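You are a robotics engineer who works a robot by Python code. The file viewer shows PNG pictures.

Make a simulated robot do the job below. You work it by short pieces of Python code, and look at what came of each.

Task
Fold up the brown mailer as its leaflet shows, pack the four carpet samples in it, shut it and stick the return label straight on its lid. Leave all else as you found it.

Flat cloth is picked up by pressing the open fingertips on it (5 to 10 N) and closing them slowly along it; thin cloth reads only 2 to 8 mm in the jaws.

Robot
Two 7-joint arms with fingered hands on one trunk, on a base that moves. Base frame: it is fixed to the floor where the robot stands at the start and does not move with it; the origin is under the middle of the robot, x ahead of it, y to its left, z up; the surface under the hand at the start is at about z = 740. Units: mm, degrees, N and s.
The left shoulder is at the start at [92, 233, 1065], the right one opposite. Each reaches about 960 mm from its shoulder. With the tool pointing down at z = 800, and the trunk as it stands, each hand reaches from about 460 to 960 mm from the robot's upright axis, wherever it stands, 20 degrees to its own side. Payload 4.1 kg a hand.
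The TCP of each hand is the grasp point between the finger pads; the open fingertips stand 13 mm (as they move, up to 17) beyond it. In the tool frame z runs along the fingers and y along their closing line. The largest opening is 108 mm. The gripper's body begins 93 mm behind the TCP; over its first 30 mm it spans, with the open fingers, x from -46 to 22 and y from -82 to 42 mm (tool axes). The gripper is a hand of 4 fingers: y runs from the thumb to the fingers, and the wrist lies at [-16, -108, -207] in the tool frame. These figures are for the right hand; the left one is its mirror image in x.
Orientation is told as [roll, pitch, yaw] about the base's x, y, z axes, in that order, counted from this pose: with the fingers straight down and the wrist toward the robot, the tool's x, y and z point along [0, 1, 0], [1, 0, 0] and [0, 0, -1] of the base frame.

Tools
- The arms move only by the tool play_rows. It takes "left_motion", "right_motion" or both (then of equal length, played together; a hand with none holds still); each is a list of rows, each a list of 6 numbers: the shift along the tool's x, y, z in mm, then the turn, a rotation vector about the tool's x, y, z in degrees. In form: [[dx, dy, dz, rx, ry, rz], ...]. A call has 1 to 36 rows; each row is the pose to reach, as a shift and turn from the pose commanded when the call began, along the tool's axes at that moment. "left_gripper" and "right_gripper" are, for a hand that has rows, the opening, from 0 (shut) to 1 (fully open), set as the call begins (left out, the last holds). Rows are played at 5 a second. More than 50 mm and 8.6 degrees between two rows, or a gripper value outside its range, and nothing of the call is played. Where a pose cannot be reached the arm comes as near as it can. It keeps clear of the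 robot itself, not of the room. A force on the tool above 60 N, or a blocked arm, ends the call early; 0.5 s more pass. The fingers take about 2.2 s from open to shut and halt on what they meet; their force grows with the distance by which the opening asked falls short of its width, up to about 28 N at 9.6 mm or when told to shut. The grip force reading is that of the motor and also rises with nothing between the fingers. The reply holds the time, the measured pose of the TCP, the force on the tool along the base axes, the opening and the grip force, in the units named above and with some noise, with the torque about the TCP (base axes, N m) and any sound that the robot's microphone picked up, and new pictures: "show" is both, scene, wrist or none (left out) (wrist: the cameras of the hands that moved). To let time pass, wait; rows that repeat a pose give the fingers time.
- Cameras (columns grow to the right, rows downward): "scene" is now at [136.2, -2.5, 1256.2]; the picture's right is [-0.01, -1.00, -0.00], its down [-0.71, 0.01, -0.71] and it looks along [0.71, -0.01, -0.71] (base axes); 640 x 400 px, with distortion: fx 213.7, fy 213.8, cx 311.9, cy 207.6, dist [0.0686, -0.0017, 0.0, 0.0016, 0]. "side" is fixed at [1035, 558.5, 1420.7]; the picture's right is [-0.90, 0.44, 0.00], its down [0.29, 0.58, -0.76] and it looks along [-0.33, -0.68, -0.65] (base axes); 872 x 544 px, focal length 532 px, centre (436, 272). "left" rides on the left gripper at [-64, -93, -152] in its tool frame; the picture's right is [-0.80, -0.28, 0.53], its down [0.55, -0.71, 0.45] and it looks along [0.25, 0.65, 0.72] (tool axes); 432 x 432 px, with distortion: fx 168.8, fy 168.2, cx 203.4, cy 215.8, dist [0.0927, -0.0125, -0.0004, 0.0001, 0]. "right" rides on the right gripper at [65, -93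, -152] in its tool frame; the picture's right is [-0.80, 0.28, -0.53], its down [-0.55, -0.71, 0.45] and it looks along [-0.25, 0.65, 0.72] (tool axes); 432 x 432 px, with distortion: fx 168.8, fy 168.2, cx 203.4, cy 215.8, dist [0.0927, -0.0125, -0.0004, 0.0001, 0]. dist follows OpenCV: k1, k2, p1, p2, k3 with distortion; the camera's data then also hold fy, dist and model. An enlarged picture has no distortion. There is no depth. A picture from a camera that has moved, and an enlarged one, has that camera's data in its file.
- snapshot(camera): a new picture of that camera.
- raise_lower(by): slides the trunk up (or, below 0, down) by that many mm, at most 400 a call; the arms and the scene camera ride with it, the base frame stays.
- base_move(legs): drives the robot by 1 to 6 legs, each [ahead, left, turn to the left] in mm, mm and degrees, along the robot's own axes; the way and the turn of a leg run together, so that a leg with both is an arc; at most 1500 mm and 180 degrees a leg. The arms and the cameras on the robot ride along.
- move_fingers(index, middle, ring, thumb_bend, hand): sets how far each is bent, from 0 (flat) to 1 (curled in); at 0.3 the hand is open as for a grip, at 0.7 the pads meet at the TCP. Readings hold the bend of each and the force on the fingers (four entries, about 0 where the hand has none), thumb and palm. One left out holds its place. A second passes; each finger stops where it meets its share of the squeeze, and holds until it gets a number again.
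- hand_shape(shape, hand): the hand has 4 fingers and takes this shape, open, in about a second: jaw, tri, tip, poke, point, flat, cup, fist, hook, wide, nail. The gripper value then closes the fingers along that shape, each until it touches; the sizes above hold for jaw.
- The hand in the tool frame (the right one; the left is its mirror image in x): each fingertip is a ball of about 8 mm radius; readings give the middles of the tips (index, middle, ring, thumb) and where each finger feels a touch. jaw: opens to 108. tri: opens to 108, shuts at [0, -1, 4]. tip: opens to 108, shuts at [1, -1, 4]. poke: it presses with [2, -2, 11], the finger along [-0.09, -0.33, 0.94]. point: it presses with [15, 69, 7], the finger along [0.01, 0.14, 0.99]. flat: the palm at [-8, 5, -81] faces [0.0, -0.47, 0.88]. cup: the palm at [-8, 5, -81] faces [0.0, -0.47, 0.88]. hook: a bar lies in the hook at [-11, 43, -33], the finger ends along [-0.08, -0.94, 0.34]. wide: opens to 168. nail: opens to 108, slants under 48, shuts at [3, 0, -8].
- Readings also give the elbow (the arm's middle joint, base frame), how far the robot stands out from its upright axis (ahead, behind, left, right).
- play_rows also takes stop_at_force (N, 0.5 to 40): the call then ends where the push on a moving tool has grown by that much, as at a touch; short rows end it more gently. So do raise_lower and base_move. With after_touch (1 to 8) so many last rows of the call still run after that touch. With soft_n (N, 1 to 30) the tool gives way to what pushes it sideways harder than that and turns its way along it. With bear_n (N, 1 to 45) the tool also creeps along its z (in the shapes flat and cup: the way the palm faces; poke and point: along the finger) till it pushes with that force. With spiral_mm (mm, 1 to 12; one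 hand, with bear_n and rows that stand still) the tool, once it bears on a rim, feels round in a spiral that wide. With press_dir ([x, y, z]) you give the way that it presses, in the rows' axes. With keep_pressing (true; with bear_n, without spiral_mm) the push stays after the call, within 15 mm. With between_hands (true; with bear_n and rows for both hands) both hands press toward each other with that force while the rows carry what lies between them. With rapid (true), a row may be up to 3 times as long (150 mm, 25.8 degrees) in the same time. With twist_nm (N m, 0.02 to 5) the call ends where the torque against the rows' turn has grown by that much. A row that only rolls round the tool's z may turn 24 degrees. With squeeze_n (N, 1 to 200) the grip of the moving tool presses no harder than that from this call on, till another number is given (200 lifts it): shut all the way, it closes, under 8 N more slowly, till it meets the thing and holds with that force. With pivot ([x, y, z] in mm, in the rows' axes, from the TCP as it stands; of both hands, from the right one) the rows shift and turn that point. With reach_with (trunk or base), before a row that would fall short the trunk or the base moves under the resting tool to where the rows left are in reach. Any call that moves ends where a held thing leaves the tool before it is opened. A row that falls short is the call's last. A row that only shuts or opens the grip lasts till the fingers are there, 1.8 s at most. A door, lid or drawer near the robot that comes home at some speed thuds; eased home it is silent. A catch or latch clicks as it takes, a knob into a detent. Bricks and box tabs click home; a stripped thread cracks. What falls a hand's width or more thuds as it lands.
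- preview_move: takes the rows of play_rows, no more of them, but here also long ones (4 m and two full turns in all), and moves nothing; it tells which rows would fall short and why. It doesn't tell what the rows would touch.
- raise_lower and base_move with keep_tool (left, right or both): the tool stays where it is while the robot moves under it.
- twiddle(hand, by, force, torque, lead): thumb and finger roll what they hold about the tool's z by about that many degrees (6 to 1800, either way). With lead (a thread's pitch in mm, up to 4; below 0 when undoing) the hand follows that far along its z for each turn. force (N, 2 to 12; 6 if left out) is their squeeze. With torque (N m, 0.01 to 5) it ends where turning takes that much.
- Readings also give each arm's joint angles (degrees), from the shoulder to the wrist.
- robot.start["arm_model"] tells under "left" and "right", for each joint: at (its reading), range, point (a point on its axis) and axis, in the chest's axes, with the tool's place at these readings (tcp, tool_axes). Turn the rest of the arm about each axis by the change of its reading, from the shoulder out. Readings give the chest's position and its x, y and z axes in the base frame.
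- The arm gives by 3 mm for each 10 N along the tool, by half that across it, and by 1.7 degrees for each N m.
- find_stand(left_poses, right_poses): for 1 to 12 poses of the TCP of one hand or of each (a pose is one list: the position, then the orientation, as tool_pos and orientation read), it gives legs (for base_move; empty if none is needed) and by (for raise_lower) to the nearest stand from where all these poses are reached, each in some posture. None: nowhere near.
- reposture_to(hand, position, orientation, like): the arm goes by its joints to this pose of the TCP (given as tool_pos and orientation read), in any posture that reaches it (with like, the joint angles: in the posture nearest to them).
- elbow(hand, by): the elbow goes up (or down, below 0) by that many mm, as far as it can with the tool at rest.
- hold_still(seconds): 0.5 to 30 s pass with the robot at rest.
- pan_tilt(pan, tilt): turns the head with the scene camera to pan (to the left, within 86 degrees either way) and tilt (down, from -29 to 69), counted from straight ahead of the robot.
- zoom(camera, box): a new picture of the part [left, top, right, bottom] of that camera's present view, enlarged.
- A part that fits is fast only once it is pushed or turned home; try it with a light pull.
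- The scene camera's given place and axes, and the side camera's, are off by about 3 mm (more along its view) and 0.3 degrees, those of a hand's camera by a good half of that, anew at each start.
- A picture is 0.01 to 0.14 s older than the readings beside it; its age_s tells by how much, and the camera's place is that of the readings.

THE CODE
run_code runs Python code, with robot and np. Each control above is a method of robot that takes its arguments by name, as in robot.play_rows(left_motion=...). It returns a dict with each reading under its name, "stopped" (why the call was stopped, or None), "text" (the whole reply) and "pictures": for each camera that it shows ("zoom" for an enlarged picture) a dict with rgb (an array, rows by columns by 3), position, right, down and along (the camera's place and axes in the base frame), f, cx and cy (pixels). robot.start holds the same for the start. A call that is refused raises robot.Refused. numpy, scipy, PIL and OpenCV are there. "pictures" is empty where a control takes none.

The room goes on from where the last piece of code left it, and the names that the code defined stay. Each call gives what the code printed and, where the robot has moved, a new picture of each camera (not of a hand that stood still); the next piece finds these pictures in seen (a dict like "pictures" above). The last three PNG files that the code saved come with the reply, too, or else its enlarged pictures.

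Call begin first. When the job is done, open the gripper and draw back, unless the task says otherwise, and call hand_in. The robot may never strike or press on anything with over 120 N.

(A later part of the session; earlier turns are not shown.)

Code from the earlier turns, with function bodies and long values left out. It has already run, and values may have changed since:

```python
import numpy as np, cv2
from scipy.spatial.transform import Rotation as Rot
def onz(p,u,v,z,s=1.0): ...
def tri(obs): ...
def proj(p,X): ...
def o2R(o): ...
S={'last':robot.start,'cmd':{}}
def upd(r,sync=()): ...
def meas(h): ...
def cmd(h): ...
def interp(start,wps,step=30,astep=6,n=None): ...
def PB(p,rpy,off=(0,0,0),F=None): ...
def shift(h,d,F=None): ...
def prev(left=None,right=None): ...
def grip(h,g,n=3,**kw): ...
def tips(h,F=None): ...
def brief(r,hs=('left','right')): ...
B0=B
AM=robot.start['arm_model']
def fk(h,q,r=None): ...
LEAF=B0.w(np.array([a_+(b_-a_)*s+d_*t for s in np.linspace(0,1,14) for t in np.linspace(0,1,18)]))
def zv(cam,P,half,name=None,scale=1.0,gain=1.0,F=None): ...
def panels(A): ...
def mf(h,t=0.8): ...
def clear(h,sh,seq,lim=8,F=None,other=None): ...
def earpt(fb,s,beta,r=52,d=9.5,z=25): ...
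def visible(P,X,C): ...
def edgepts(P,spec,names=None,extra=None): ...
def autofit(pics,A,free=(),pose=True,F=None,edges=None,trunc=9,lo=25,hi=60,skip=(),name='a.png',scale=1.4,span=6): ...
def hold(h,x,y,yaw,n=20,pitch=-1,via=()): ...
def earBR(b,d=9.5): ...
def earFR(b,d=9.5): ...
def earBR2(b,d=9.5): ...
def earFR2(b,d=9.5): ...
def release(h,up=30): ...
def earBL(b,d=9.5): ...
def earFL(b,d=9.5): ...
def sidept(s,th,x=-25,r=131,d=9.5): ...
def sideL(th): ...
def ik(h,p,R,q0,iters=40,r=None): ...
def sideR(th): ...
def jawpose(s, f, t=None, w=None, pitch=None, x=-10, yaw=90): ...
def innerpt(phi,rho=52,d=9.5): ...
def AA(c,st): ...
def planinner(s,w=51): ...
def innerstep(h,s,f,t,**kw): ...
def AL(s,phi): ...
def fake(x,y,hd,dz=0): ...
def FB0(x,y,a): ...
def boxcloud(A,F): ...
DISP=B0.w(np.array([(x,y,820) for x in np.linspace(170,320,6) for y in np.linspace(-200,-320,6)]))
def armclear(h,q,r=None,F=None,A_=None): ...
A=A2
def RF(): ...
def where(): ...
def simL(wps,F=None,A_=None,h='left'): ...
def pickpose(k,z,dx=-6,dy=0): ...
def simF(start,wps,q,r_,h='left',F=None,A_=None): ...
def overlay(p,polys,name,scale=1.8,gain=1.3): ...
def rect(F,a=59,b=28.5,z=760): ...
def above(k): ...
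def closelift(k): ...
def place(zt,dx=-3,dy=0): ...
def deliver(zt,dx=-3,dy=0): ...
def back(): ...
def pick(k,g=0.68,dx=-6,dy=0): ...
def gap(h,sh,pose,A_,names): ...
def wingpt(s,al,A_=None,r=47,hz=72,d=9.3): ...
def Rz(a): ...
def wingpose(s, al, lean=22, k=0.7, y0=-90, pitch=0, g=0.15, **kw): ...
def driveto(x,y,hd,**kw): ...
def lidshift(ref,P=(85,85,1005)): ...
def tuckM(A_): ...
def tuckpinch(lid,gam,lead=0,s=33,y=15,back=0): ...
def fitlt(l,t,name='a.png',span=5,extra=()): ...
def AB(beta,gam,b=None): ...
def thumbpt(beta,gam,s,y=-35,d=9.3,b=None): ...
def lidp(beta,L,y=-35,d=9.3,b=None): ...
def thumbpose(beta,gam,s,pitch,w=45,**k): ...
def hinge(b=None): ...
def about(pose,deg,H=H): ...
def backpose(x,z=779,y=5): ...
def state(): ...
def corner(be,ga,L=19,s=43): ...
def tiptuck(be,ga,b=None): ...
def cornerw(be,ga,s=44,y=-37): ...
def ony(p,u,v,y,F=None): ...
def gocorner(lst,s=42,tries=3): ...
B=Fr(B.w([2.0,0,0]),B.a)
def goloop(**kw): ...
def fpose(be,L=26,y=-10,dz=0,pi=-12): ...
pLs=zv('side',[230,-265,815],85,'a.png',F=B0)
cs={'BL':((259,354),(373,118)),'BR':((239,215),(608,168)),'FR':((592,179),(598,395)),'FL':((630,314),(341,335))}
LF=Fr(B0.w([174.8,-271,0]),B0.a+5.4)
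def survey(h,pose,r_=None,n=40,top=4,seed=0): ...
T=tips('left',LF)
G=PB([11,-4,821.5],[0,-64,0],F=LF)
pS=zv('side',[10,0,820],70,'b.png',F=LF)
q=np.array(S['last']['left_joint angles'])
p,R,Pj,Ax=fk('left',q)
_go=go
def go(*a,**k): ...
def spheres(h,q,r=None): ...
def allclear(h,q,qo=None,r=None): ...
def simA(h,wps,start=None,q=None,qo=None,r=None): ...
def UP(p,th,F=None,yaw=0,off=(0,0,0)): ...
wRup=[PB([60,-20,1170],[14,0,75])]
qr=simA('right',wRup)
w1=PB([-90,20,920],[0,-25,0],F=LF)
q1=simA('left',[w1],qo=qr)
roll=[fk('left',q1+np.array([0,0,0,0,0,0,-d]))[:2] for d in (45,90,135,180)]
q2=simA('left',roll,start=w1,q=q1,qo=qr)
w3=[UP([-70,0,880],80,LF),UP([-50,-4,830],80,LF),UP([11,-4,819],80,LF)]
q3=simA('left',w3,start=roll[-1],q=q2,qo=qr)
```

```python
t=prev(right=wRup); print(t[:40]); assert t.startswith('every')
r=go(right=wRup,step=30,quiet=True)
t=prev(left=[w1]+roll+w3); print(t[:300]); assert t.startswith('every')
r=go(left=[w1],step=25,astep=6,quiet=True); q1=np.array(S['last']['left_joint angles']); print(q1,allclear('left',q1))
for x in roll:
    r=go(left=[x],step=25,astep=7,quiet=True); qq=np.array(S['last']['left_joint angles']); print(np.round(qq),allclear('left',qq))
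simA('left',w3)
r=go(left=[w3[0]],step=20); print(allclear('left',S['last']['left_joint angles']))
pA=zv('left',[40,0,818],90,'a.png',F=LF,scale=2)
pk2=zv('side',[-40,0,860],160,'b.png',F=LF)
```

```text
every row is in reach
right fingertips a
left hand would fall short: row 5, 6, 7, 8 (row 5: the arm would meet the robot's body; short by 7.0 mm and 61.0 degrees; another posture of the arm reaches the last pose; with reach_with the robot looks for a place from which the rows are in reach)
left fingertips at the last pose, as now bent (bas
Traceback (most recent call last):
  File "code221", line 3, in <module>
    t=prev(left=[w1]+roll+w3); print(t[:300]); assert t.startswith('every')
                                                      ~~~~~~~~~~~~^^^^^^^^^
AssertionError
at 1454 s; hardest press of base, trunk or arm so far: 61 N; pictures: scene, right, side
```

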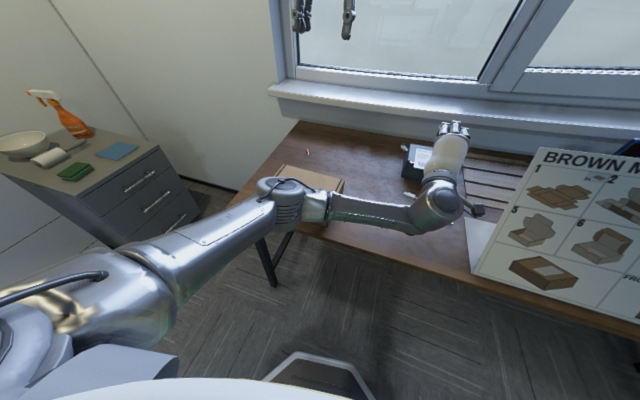

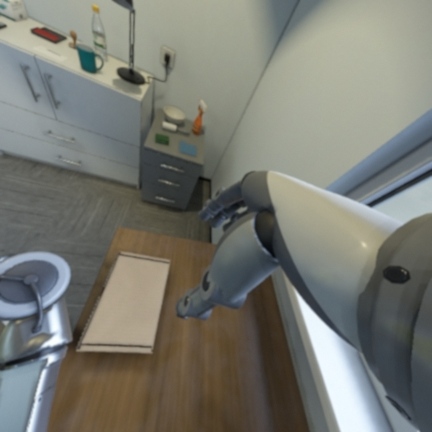

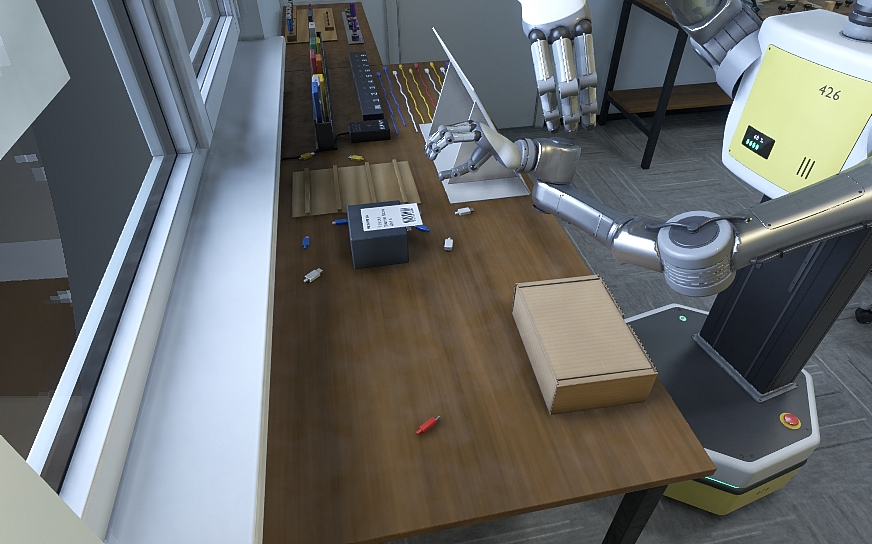

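```python
r=go(left=[w1],step=25,astep=6); q1=np.array(S['last']['left_joint angles']); print(q1,allclear('left',q1))
print(prev(left=roll)[:300])
print(prev(left=roll[:3])[:300])
print(prev(left=roll[:2]+[fk('left',q1+np.array([0,0,0,0,0,30,-135]))[:2]]+w3)[:300])
survey('left',w3[2],top=6);
```

```text
left B [ 114.  -317.9  920.9] rpyB [ -0.  -25.2   0.3] F [-0.3  0.7 -0.2] w 45.2 ff [0.0, 0.0, 0.0, 0.0, 0.0, 0.0] q [ 71   4 -62  93   6 -92  74]
  >> ['hardest press of base, trunk or arm so far: 61 N']
[ 71.1   4.  -62.1  93.4   6.5 -91.6  74.3] {'table': 111, 'leaf': 110, 'box': 78, 'disp': 184, 'arm': 103}
left hand would fall short: row 4 (row 4: the arm would meet the robot's body; short by 5.0 mm and 49.0 degrees; another posture of the arm reaches the last pose; with reach_with the robot looks for a place from which the rows are in reach)
left fingertips at the last pose, as now bent (base frame):
every row is in reach
left fingertips at the last pose, as now bent (base frame): [[641.0, -164.0, 939.0], [643.0, -179.0, 951.0], [642.0, -193.0, 961.0], [635.0, -137.0, 993.0]]
every row is in reach
left fingertips at the last pose, as now bent (base frame): [[688.0, -240.0, 790.0], [683.0, -259.0, 790.0], [676.0, -274.0, 789.0], [694.0, -254.0, 849.0]]
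   [  72  -11  -63   55   21  -73 -111] 12 105 150 [-236.  -69.  928.] 921
   [ 86  -4 -86  60  42 -66 -95] 19 115 189 [-210.  -44. 1002.] 921
   [ 90  -3 -93  62  48 -62 -90] 20 113 207 [-206.  -45. 1027.] 921
   [  96   -3 -103   63   55  -56  -85] 20 109 229 [-205.  -54. 1061.] 921
   [ 106   -5 -117   64   67  -46  -77] 18 104 260 [-211.  -83. 1109.] 921
   [ 116  -11 -134   65   81  -33  -71] 12 100 269 [-230. -133. 1144.] 921
   [ 119  -14 -139   65   86  -28  -69] 8 99 268 [-239. -153. 1150.] 921
   [ 120  -14 -140   65   87  -27  -69] 7 99 268 [-241. -157. 1151.] 921
at 1455 s; hardest press of base, trunk or arm so far: 61 N; pictures: scene, left, side
```

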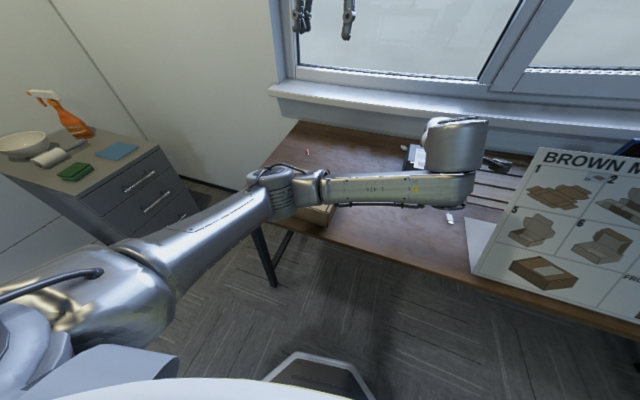

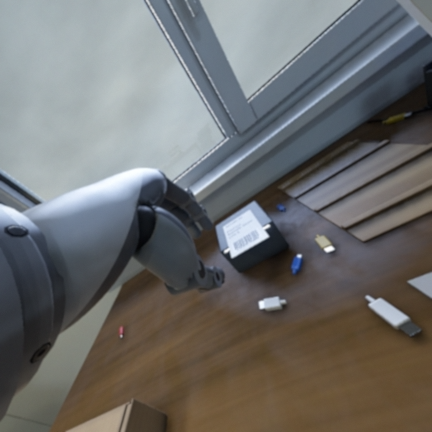

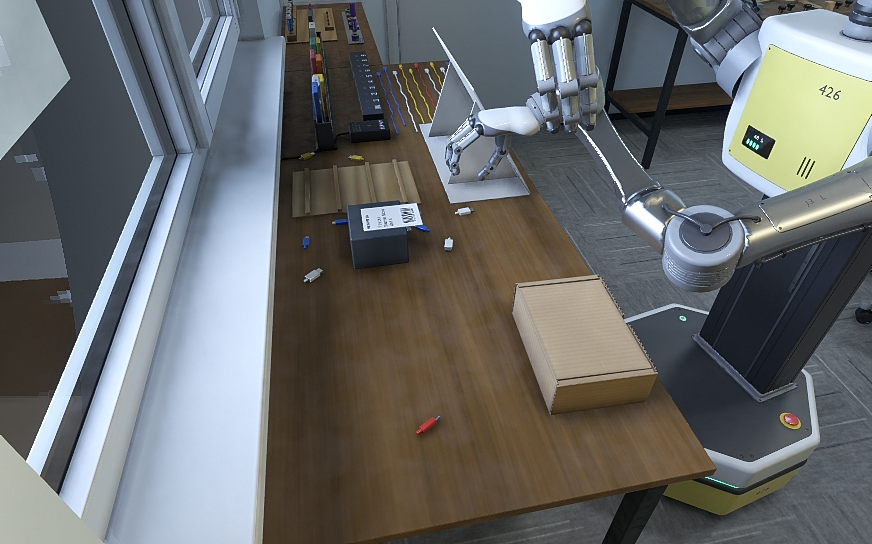

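```python
path=roll[:3]+[UP([-70,10,900],80,LF)]
t=prev(left=path+w3[1:]); print(t[:200]); simA('left',path+w3[1:])
if t.startswith('every'):
    for x in path:
        r=go(left=[x],step=25,astep=7,quiet=True); qq=np.array(S['last']['left_joint angles']); print(np.round(qq),allclear('left',qq),r['stopped'])
    simA('left',w3[1:])
    pA=zv('left',[40,0,818],90,'a.png',F=LF,scale=2)
    pk2=zv('side',[-40,0,860],160,'b.png',F=LF)
```

```text
every row is in reach
left fingertips at the last pose, as now bent (base frame): [[688.0, -240.0, 790.0], [683.0, -259.0, 790.0], [676.0, -274.0, 789.0], [694.0, -254.0, 849.0]]
simA left [ 102   -4 -111   64   62  -50  -80] err 0.2 lim 19 {'table': 51, 'leaf': 49, 'box': 83, 'disp': 30, 'arm': 83}
[ 81.  11. -74.  96.  17. -89.  43.] {'table': 168, 'leaf': 112, 'box': 115, 'disp': 179, 'arm': 92} None
[ 93.  16. -87.  98.  28. -83.  12.] {'table': 198, 'leaf': 112, 'box': 188, 'disp': 174, 'arm': 86} None
[104.  16. -98.  99.  34. -76. -22.] {'table': 193, 'leaf': 117, 'box': 198, 'disp': 170, 'arm': 82} None
[ 112.    9. -105.   92.   60.  -61.  -68.] {'table': 138, 'leaf': 85, 'box': 216, 'disp': 144, 'arm': 102} None
simA left [ 102   -3 -111   64   61  -51  -80] err 0.0 lim 20 {'table': 51, 'leaf': 49, 'box': 177, 'disp': 30, 'arm': 137}
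at 1464 s; hardest press of base, trunk or arm so far: 61 N; pictures: scene, left, side, a.png, b.png
```

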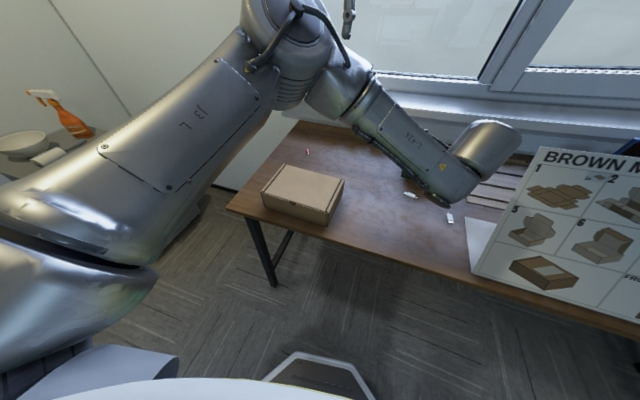

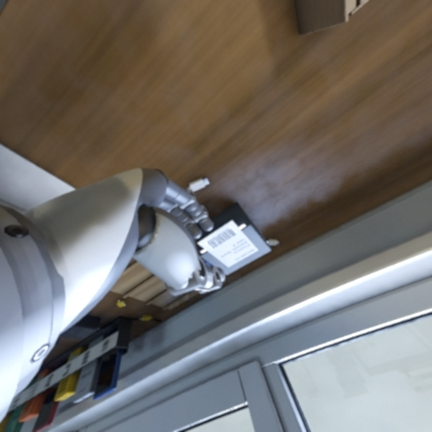

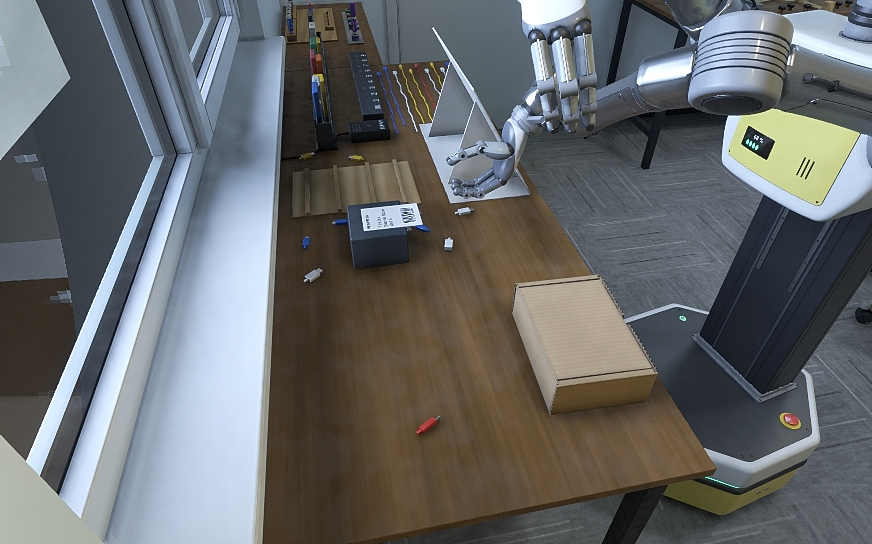

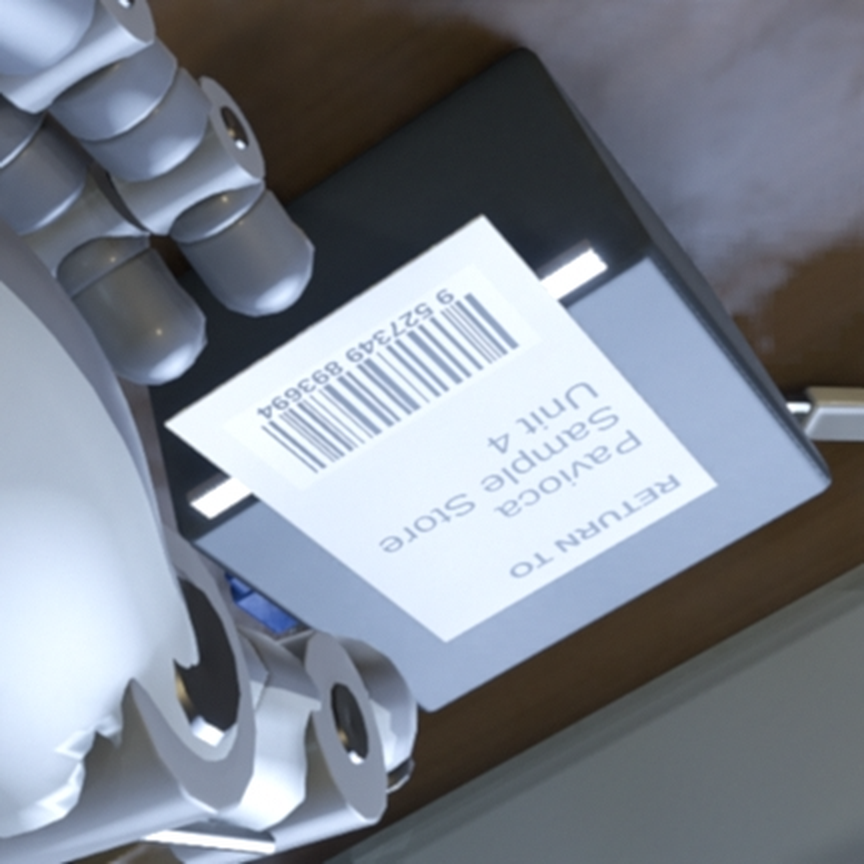

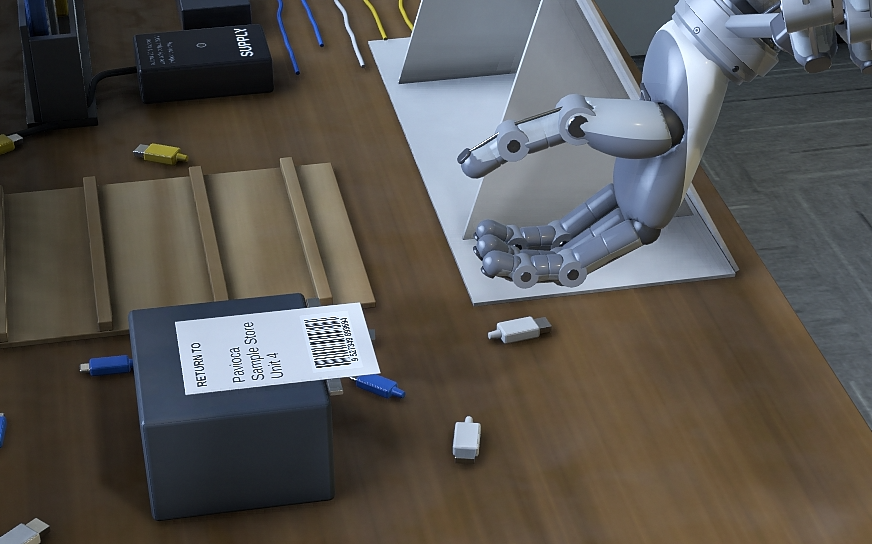

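```python
ca={'BL':(718,486),'BR':(447,642),'FR':(165,425),'FL':(482,214)}
for k in ca:
    X,res=tri([(pLs,*cs[k][0],1.0),(pA,*ca[k],2)]); print(k,LF.l(X).round(1),res,LF.l(onz(pA,*ca[k],817,2)).round(1))
print('bar',LF.l(onz(pA,590,248,817,2)).round(1),LF.l(onz(pA,189,501,817,2)).round(1))
r=go(left=[UP([-50,0,850],80,LF),UP([-30,-2,819],80,LF)],step=10,stop_at_force=5)
print(allclear('left',S['last']['left_joint angles']),tips('left',LF).round(1))
pB=zv('left',[10,-4,818],70,'a.png',F=LF,scale=2)
pS=zv('side',[0,0,815],90,'b.png',F=LF)
```

```text
BL [112.6  35.7 814.3] [1.7, 1.7] [105.8  37.3 817. ]
BR [112.8 -39.5 814.8] [2.0, 2.0] [106.3 -36.4 817. ]
FR [ -1.2 -39.9 815.3] [1.4, 1.4] [ -4.5 -37.7 817. ]
FL [ -1.5  35.4 814.5] [1.6, 1.6] [ -5.8  36.9 817. ]
bar [ 17.2  48.4 817. ] [ 17.5 -48.  817. ]
left B [ 175.9 -337.6  818.6] rpyB [ -0.8  79.7 179.8] F [-0.3  0.5  0.3] w 45.2 ff [0.0, 0.1, 0.1, 0.1, 0.0, 0.0] q [ 104    1 -110   77   56  -56  -71]
  >> ['hardest press of base, trunk or arm so far: 61 N']
{'table': 55, 'leaf': 52, 'box': 180, 'disp': 73, 'arm': 167} [[-29.6   8.7 788.8]
 [-30.7 -11.4 788.7]
 [-33.4 -28.9 788.8]
 [-20.9  -4.  846.4]]
at 1468 s; hardest press of base, trunk or arm so far: 61 N; pictures: scene, left, side, a.png, b.png
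```

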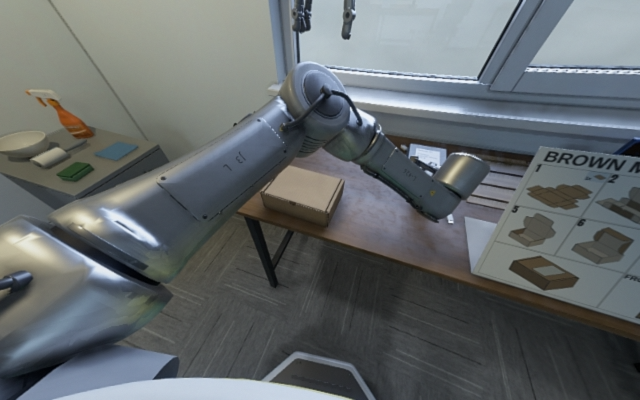

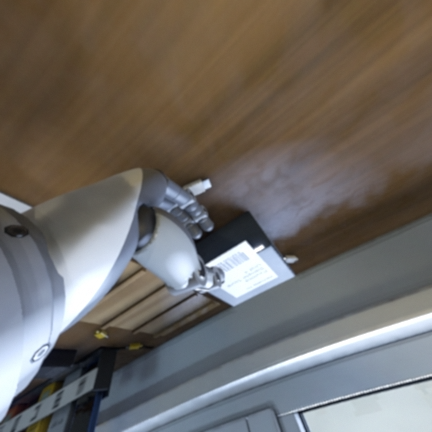

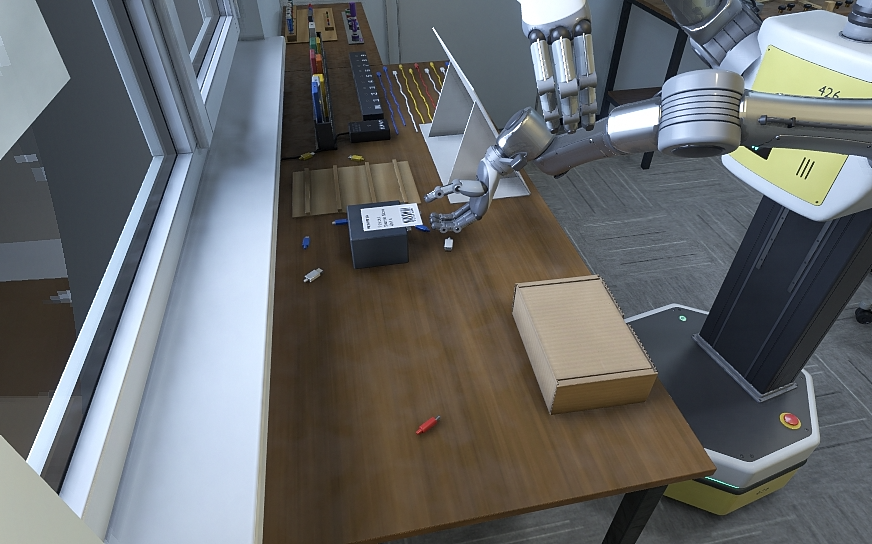

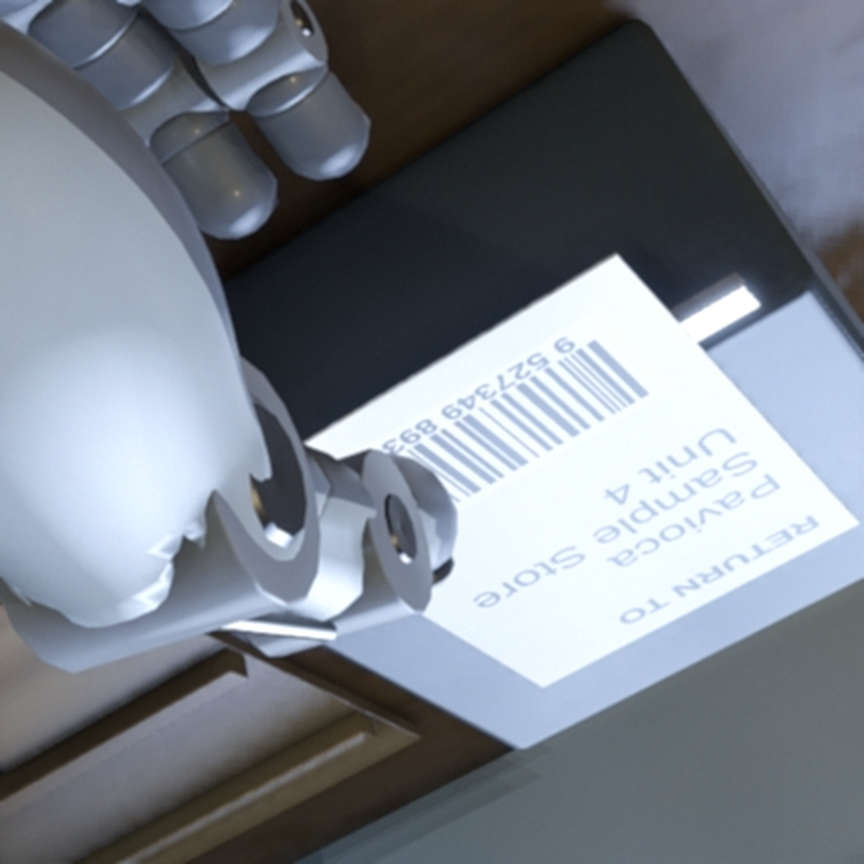

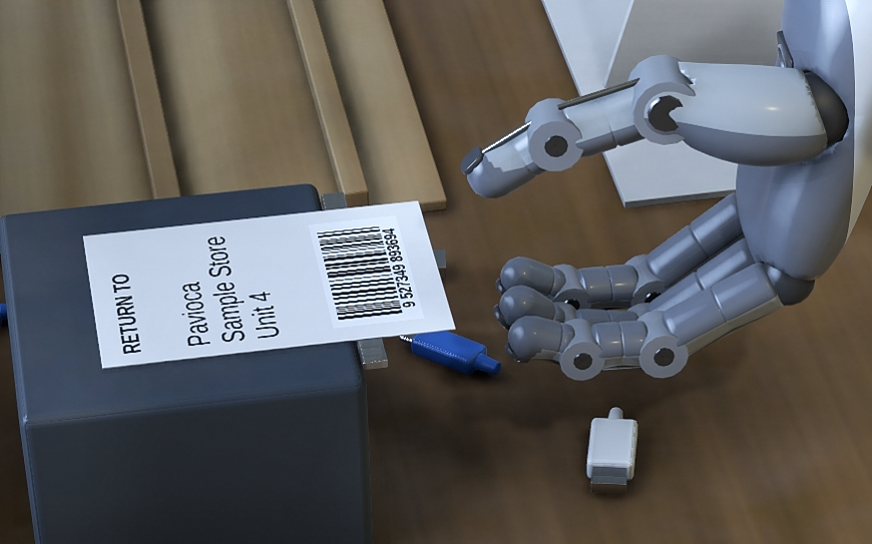

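```python
r=go(left=[UP([8,-3,817],80,LF)],step=6,stop_at_force=4); assert not r['stopped']
r=grip('left',0.2,n=4)
print(tips('left',LF).round(1),r['left_force'])
pS=zv('side',[10,0,815],60,'c.png',F=LF)
r=grip('left',0.0,n=8,squeeze_n=15)
brief(r,['left']); print(tips('left',LF).round(1),mf('left'),S['last'].get('left_touch'))
pB=zv('left',[20,-4,818],70,'a.png',F=LF,scale=2)
pS=zv('side',[30,0,815],70,'b.png',F=LF)
```

```text
left B [ 213.7 -339.6  817. ] rpyB [ -0.8  79.7 179.7] F [-0.7 -0.1 -0.1] w 45.2 ff [0.0, 0.0, 0.0, 0.1, 0.0, 0.1] q [  99   -2 -106   66   58  -55  -81]
  >> ['hardest press of base, trunk or arm so far: 61 N']
[[  9.3   5.  799.6]
 [  9.5 -13.5 797.9]
 [  6.6 -30.6 798.2]
 [ 14.2  -4.6 834.3]] [-0.3, -0.5, -0.3]
left B [ 213.3 -339.9  817.3] rpyB [ -0.8  79.7 179.8] F [-0.   0.1  0.2] w 0.0 ff [8.7, 2.8, 1.2, 0.0, 12.9, 0.1] q [  99   -2 -106   66   58  -55  -81]
  >> ['hardest press of base, trunk or arm so far: 61 N']
[[ 12.4   3.7 813.2]
 [ 11.5 -13.9 811.3]
 [  7.5 -31.6 812.2]
 [ 12.8  -3.  823.9]] [0.6 0.2 0. ] [[-8.7, -1.5, 4.5], [9.9, -0.4, 2.9], [27.3, -1.1, -0.9], [-0.8, -1.5, 3.2]]
at 1475 s; hardest press of base, trunk or arm so far: 61 N; pictures: scene, left, side, c.png, a.png, b.png
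```

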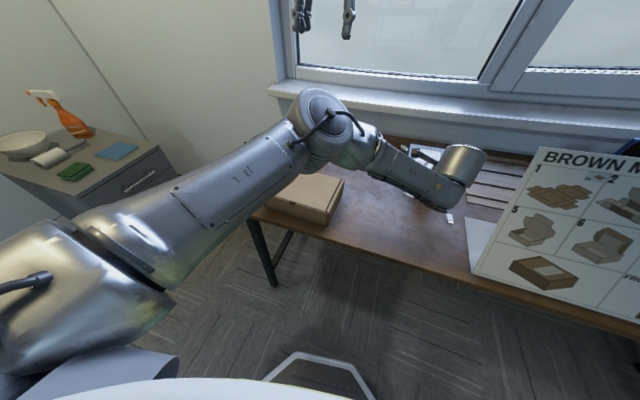

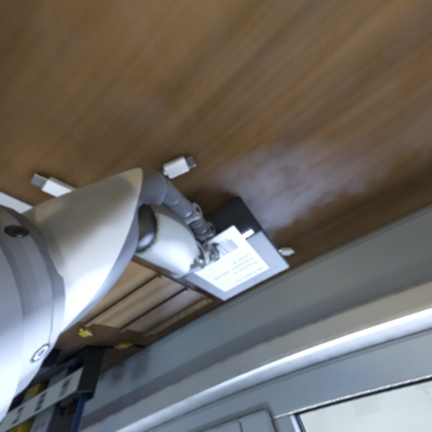

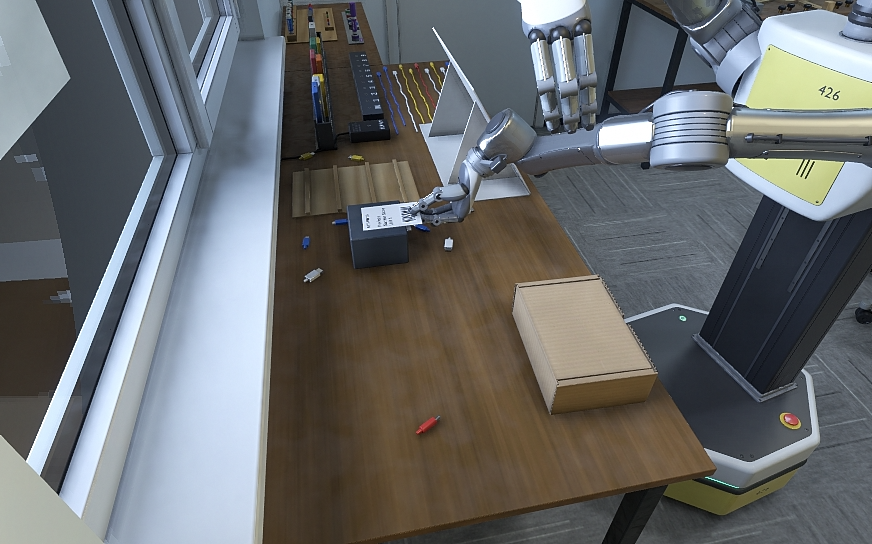

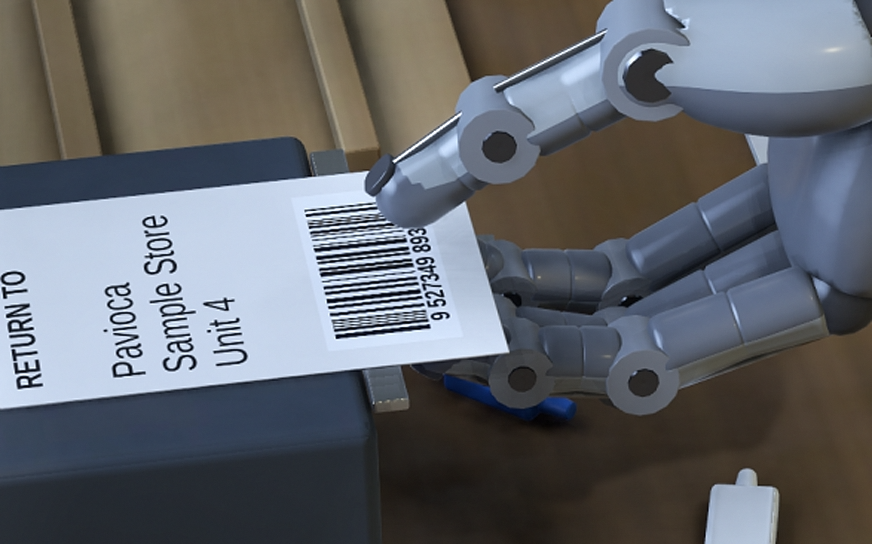

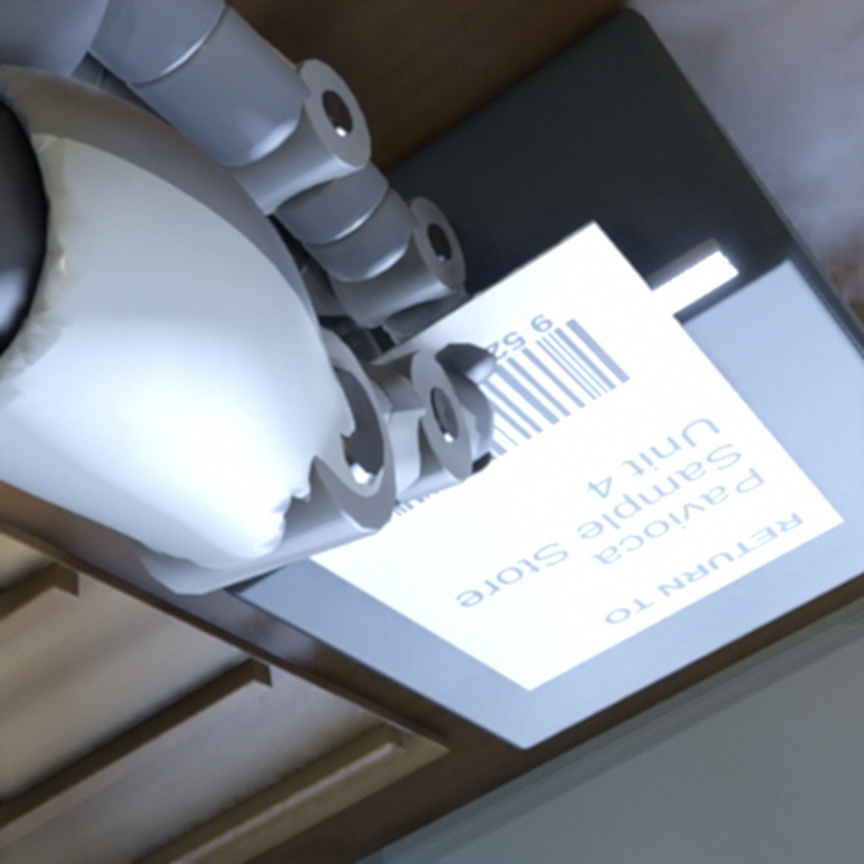

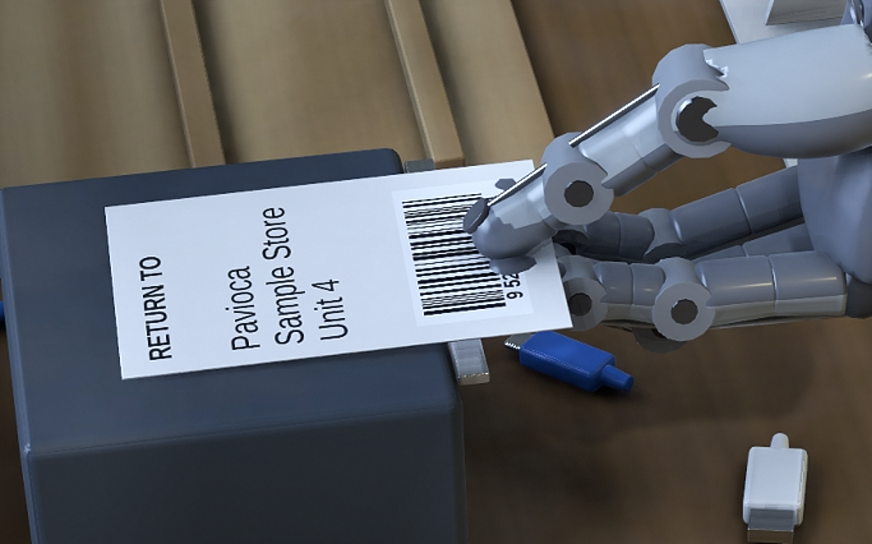

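```python
r=go(left=[UP([8,-3,824],80,LF)],step=2,stop_at_force=6); print(mf('left'))
pS=zv('side',[40,0,815],80,'c.png',F=LF)
if not r['stopped']:
    r=go(left=[UP([6,-3,840],80,LF)],step=3,stop_at_force=6); print(mf('left'))
pB=zv('left',[50,-4,830],90,'a.png',F=LF,scale=2)
pS=zv('side',[40,0,825],80,'b.png',F=LF)
```

```text
left B [ 213.1 -338.8  824.5] rpyB [ -0.8  79.7 179.7] F [-0.2 -1.1 -0.1] w 0.0 ff [8.6, 2.3, 1.4, 0.1, 12.1, 0.0] q [  97   -1 -102   66   55  -58  -83]
  >> ['hardest press of base, trunk or arm so far: 61 N']
[-0.  -0.1  0.2]
left B [ 212.8 -339.4  840.6] rpyB [ -0.6  79.7 179.9] F [-0.  -0.3  0.1] w 0.0 ff [7.7, 2.1, 1.0, 0.1, 11.0, 0.0] q [  99    0 -101   68   56  -59  -84]
  >> ['hardest press of base, trunk or arm so far: 61 N']
[-0.1  0.3  0.1]
at 1480 s; hardest press of base, trunk or arm so far: 61 N; pictures: scene, left, side, c.png, a.png, b.png
```

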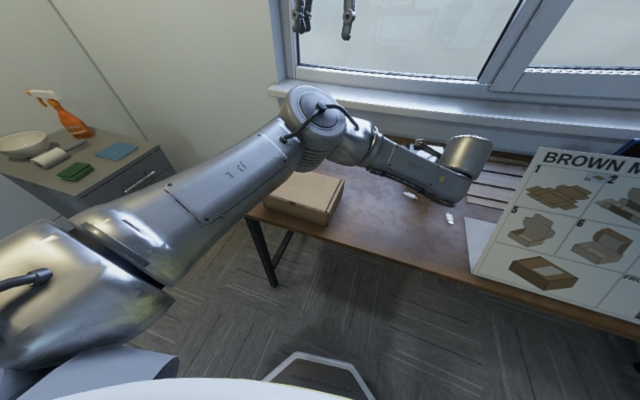

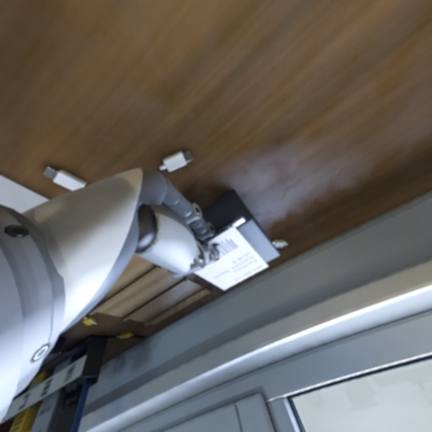

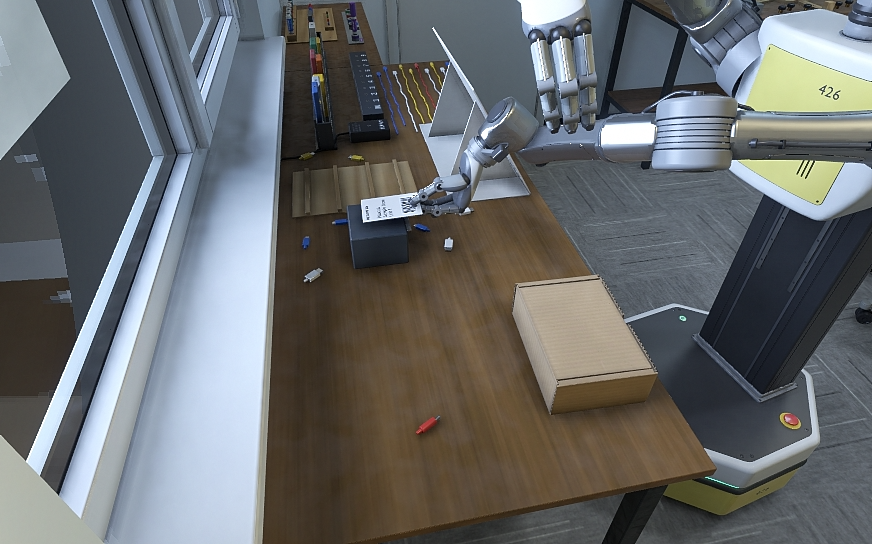

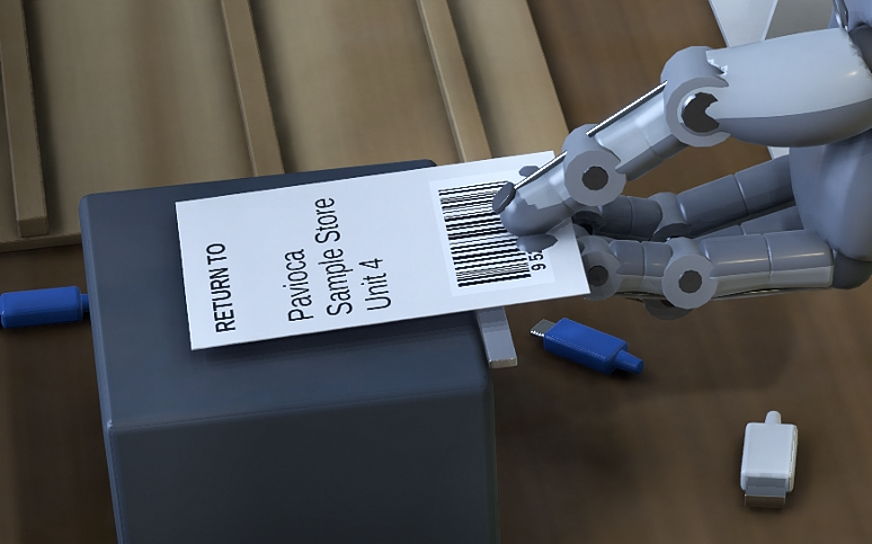

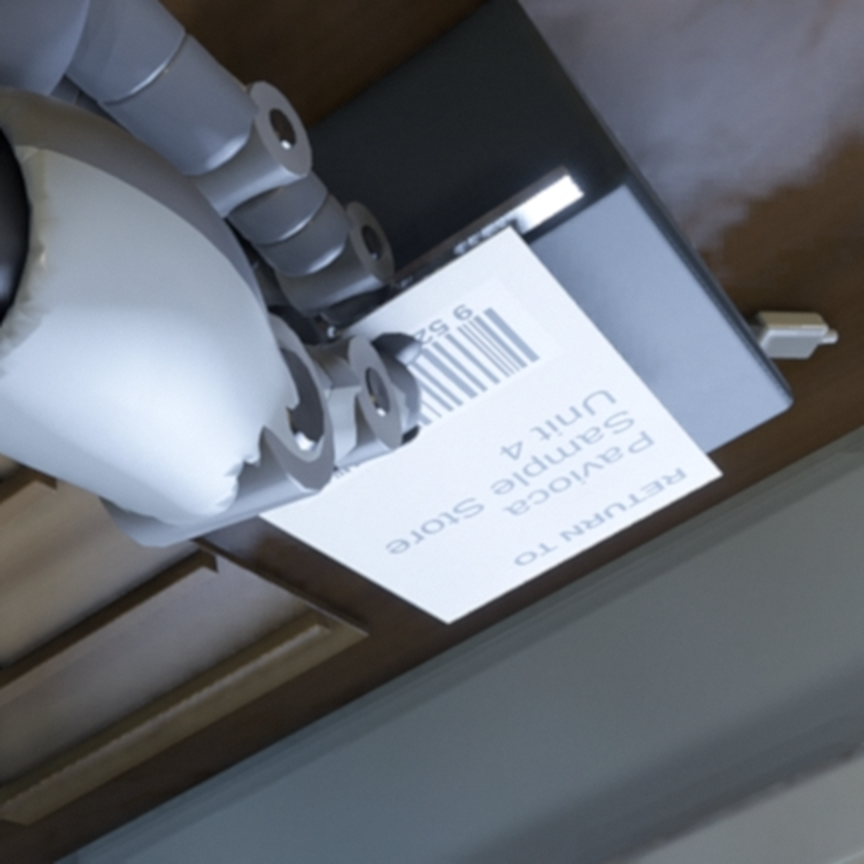

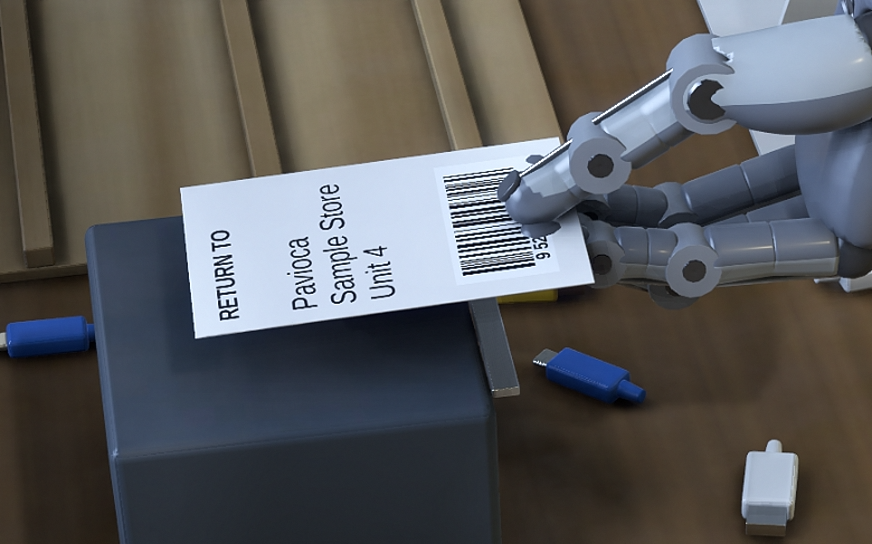

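```python
from scipy.optimize import least_squares
LW,LL=75.7,113.8
LCs={'FL':(0,LW/2,0),'FR':(0,-LW/2,0),'BL':(LL,LW/2,0),'BR':(LL,-LW/2,0)}
def fitlabel(obs,F,x0):
    # obs: (pic,scale,{corner:(u,v)},weight)
    def pts(v,ks): return F.w(np.array([LCs[k] for k in ks])@Rot.from_euler('xyz',v[3:],degrees=True).as_matrix().T+v[:3])
    def res(v):
        o=[]
        for p,s,c,w in obs:
            X=pts(v,list(c)); uv=(proj(p,X)+.5)*s-.5; d=np.linalg.norm(X-p['position'],axis=1)[:,None]
            o.append(((uv-np.array(list(c.values())))/s*d/p['f']*w).ravel())
        return np.concatenate(o)
    s=least_squares(res,x0); print('label',s.x.round(1),'rms',np.sqrt((s.fun**2).mean()).round(2)); return s.x
oS=(pS,1,{'BL':(195,338),'BR':(181,187),'FR':(558,138),'FL':(594,284)},1)
oB=(pB,2,{'FL':(512,226),'BL':(722,475),'BR':(449,624)},1)
v1=fitlabel([oS],LF,[0,-3,840,0,0,0]); v2=fitlabel([oS,oB],LF,[0,-3,840,0,0,0]); v3=fitlabel([oB],LF,v2)
print(LF.l(meas('left')[0]))
r=go(left=[UP([-10,0,870],80,LF),UP([-70,20,905],80,LF)],step=12)
LAYU=UP([-48,-21,832],72)
for st in [(-610,-247,16.7,100),(-610,-247,16.7,170),(-700,-274,16.7,100)]:
    print(st); survey('left',LAYU,fake(*st),top=4)
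```

```text
label [ -1.4  -2.4 841.2  -1.5   3.   -1.5] rms 0.09
label [ -1.8   0.3 842.   -1.6   4.   -1.3] rms 1.59
label [ -0.6   1.2 838.1  -1.1   3.4  -1.4] rms 0.0
[  8.1  -3.6 840.4]
left B [ 133.8 -315.9  907.7] rpyB [ -0.7  79.8 180. ] F [ 0.4 -0.3  0.2] w 0.0 ff [7.9, 2.1, 1.4, 0.1, 11.3, 0.0] q [104  11 -97  93  55 -70 -74]
  >> ['hardest press of base, trunk or arm so far: 61 N']
(-610, -247, 16.7, 100)
   [  27   34  -55  131   13  -94 -119] 13 480 179 [-475.  228.  876.] 954
   [ 55  50 -88 133  19 -79 -87] 11 480 179 [-394.  303. 1038.] 954
   [  74   51 -110  133   18  -70  -70] 11 480 179 [-345.  293. 1132.] 954
   [  88   47 -126  132   16  -63  -56] 12 474 179 [-310.  262. 1199.] 954
(-610, -247, 16.7, 170)
   [  22   34  -59  123    6  -84 -120] 21 480 179 [-506.  218.  927.] 954
   [ 55  48 -98 125  11 -72 -82] 19 480 179 [-389.  293. 1092.] 954
   [  69   46 -114  125   11  -67  -67] 19 479 179 [-343.  281. 1156.] 954
   [  86   40 -134  124    8  -60  -46] 13 470 179 [-284.  232. 1236.] 954
(-700, -274, 16.7, 100)
   [  35   33  -51  117   20  -86 -124] 27 480 179 [-517.  197.  900.] 954
   [ 64  49 -90 119  28 -67 -91] 25 480 179 [-450.  266. 1078.] 954
   [  78   49 -107  119   27  -58  -78] 25 480 179 [-420.  255. 1148.] 954
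   [  91   46 -124  118   24  -49  -63] 23 477 179 [-391.  223. 1214.] 954
at 1482 s; hardest press of base, trunk or arm so far: 61 N; pictures: scene, left, side
```

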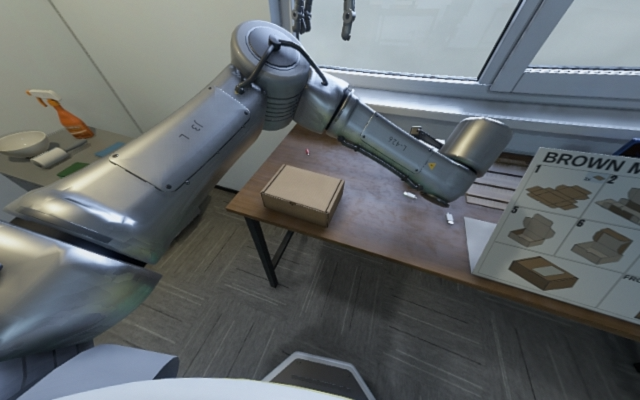

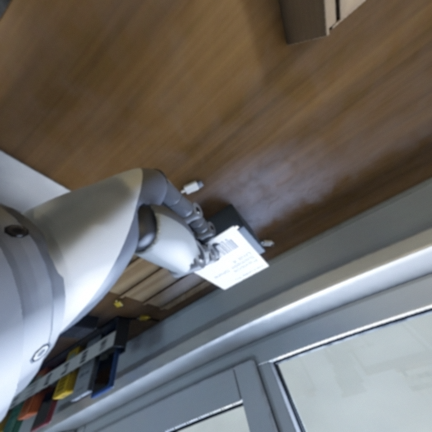

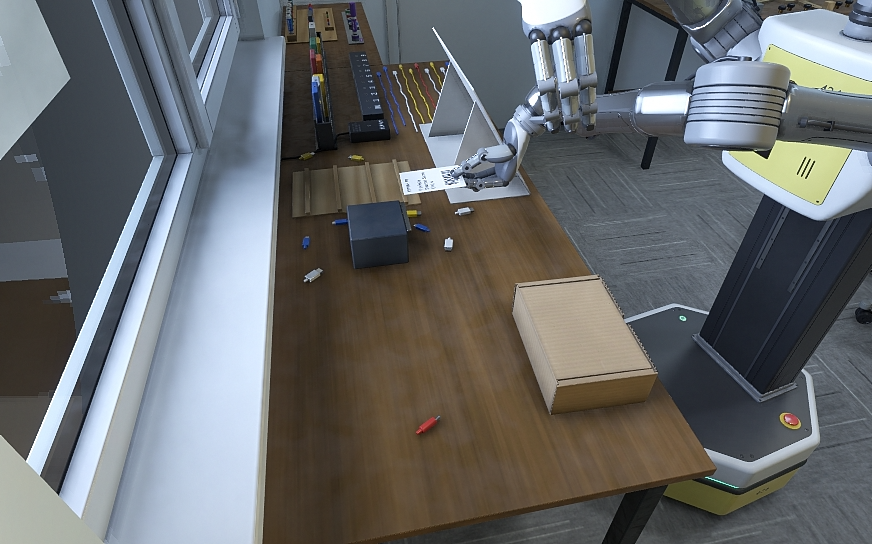

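```python
r=upd(robot.raise_lower(by=170),('left','right')); brief(r)
r=upd(robot.pan_tilt(pan=-35,tilt=48))
pf=zv('scene',[-20,-690,850],260,'a.png',F=B0,scale=1.6)
pf2=zv('scene',[-60,-690,790],150,'b.png',F=B0,scale=1.6)
```

```text
left B [ 134.  -315.5 1076.3] rpyB [ -0.7  79.8 180. ] F [-0.7  0.4  0.6] w 0.0 ff [8.0, 1.8, 1.3, 0.0, 11.3, 0.0] q [104  11 -97  94  55 -70 -74]
right B [  65.5  -22.9 1338.2] rpyB [14.1 -0.  75.1] F [-0.1 -0.8 -0.6] w 92.3 ff [0.1, 0.1, 0.0, 0.0, 0.1, 0.0] q [ 126   31 -120   49   -4   67  145]
  >> ['hardest press of base, trunk or arm so far: 61 N']
at 1486 s; hardest press of base, trunk or arm so far: 61 N; pictures: scene, right, left, side, a.png, b.png
```

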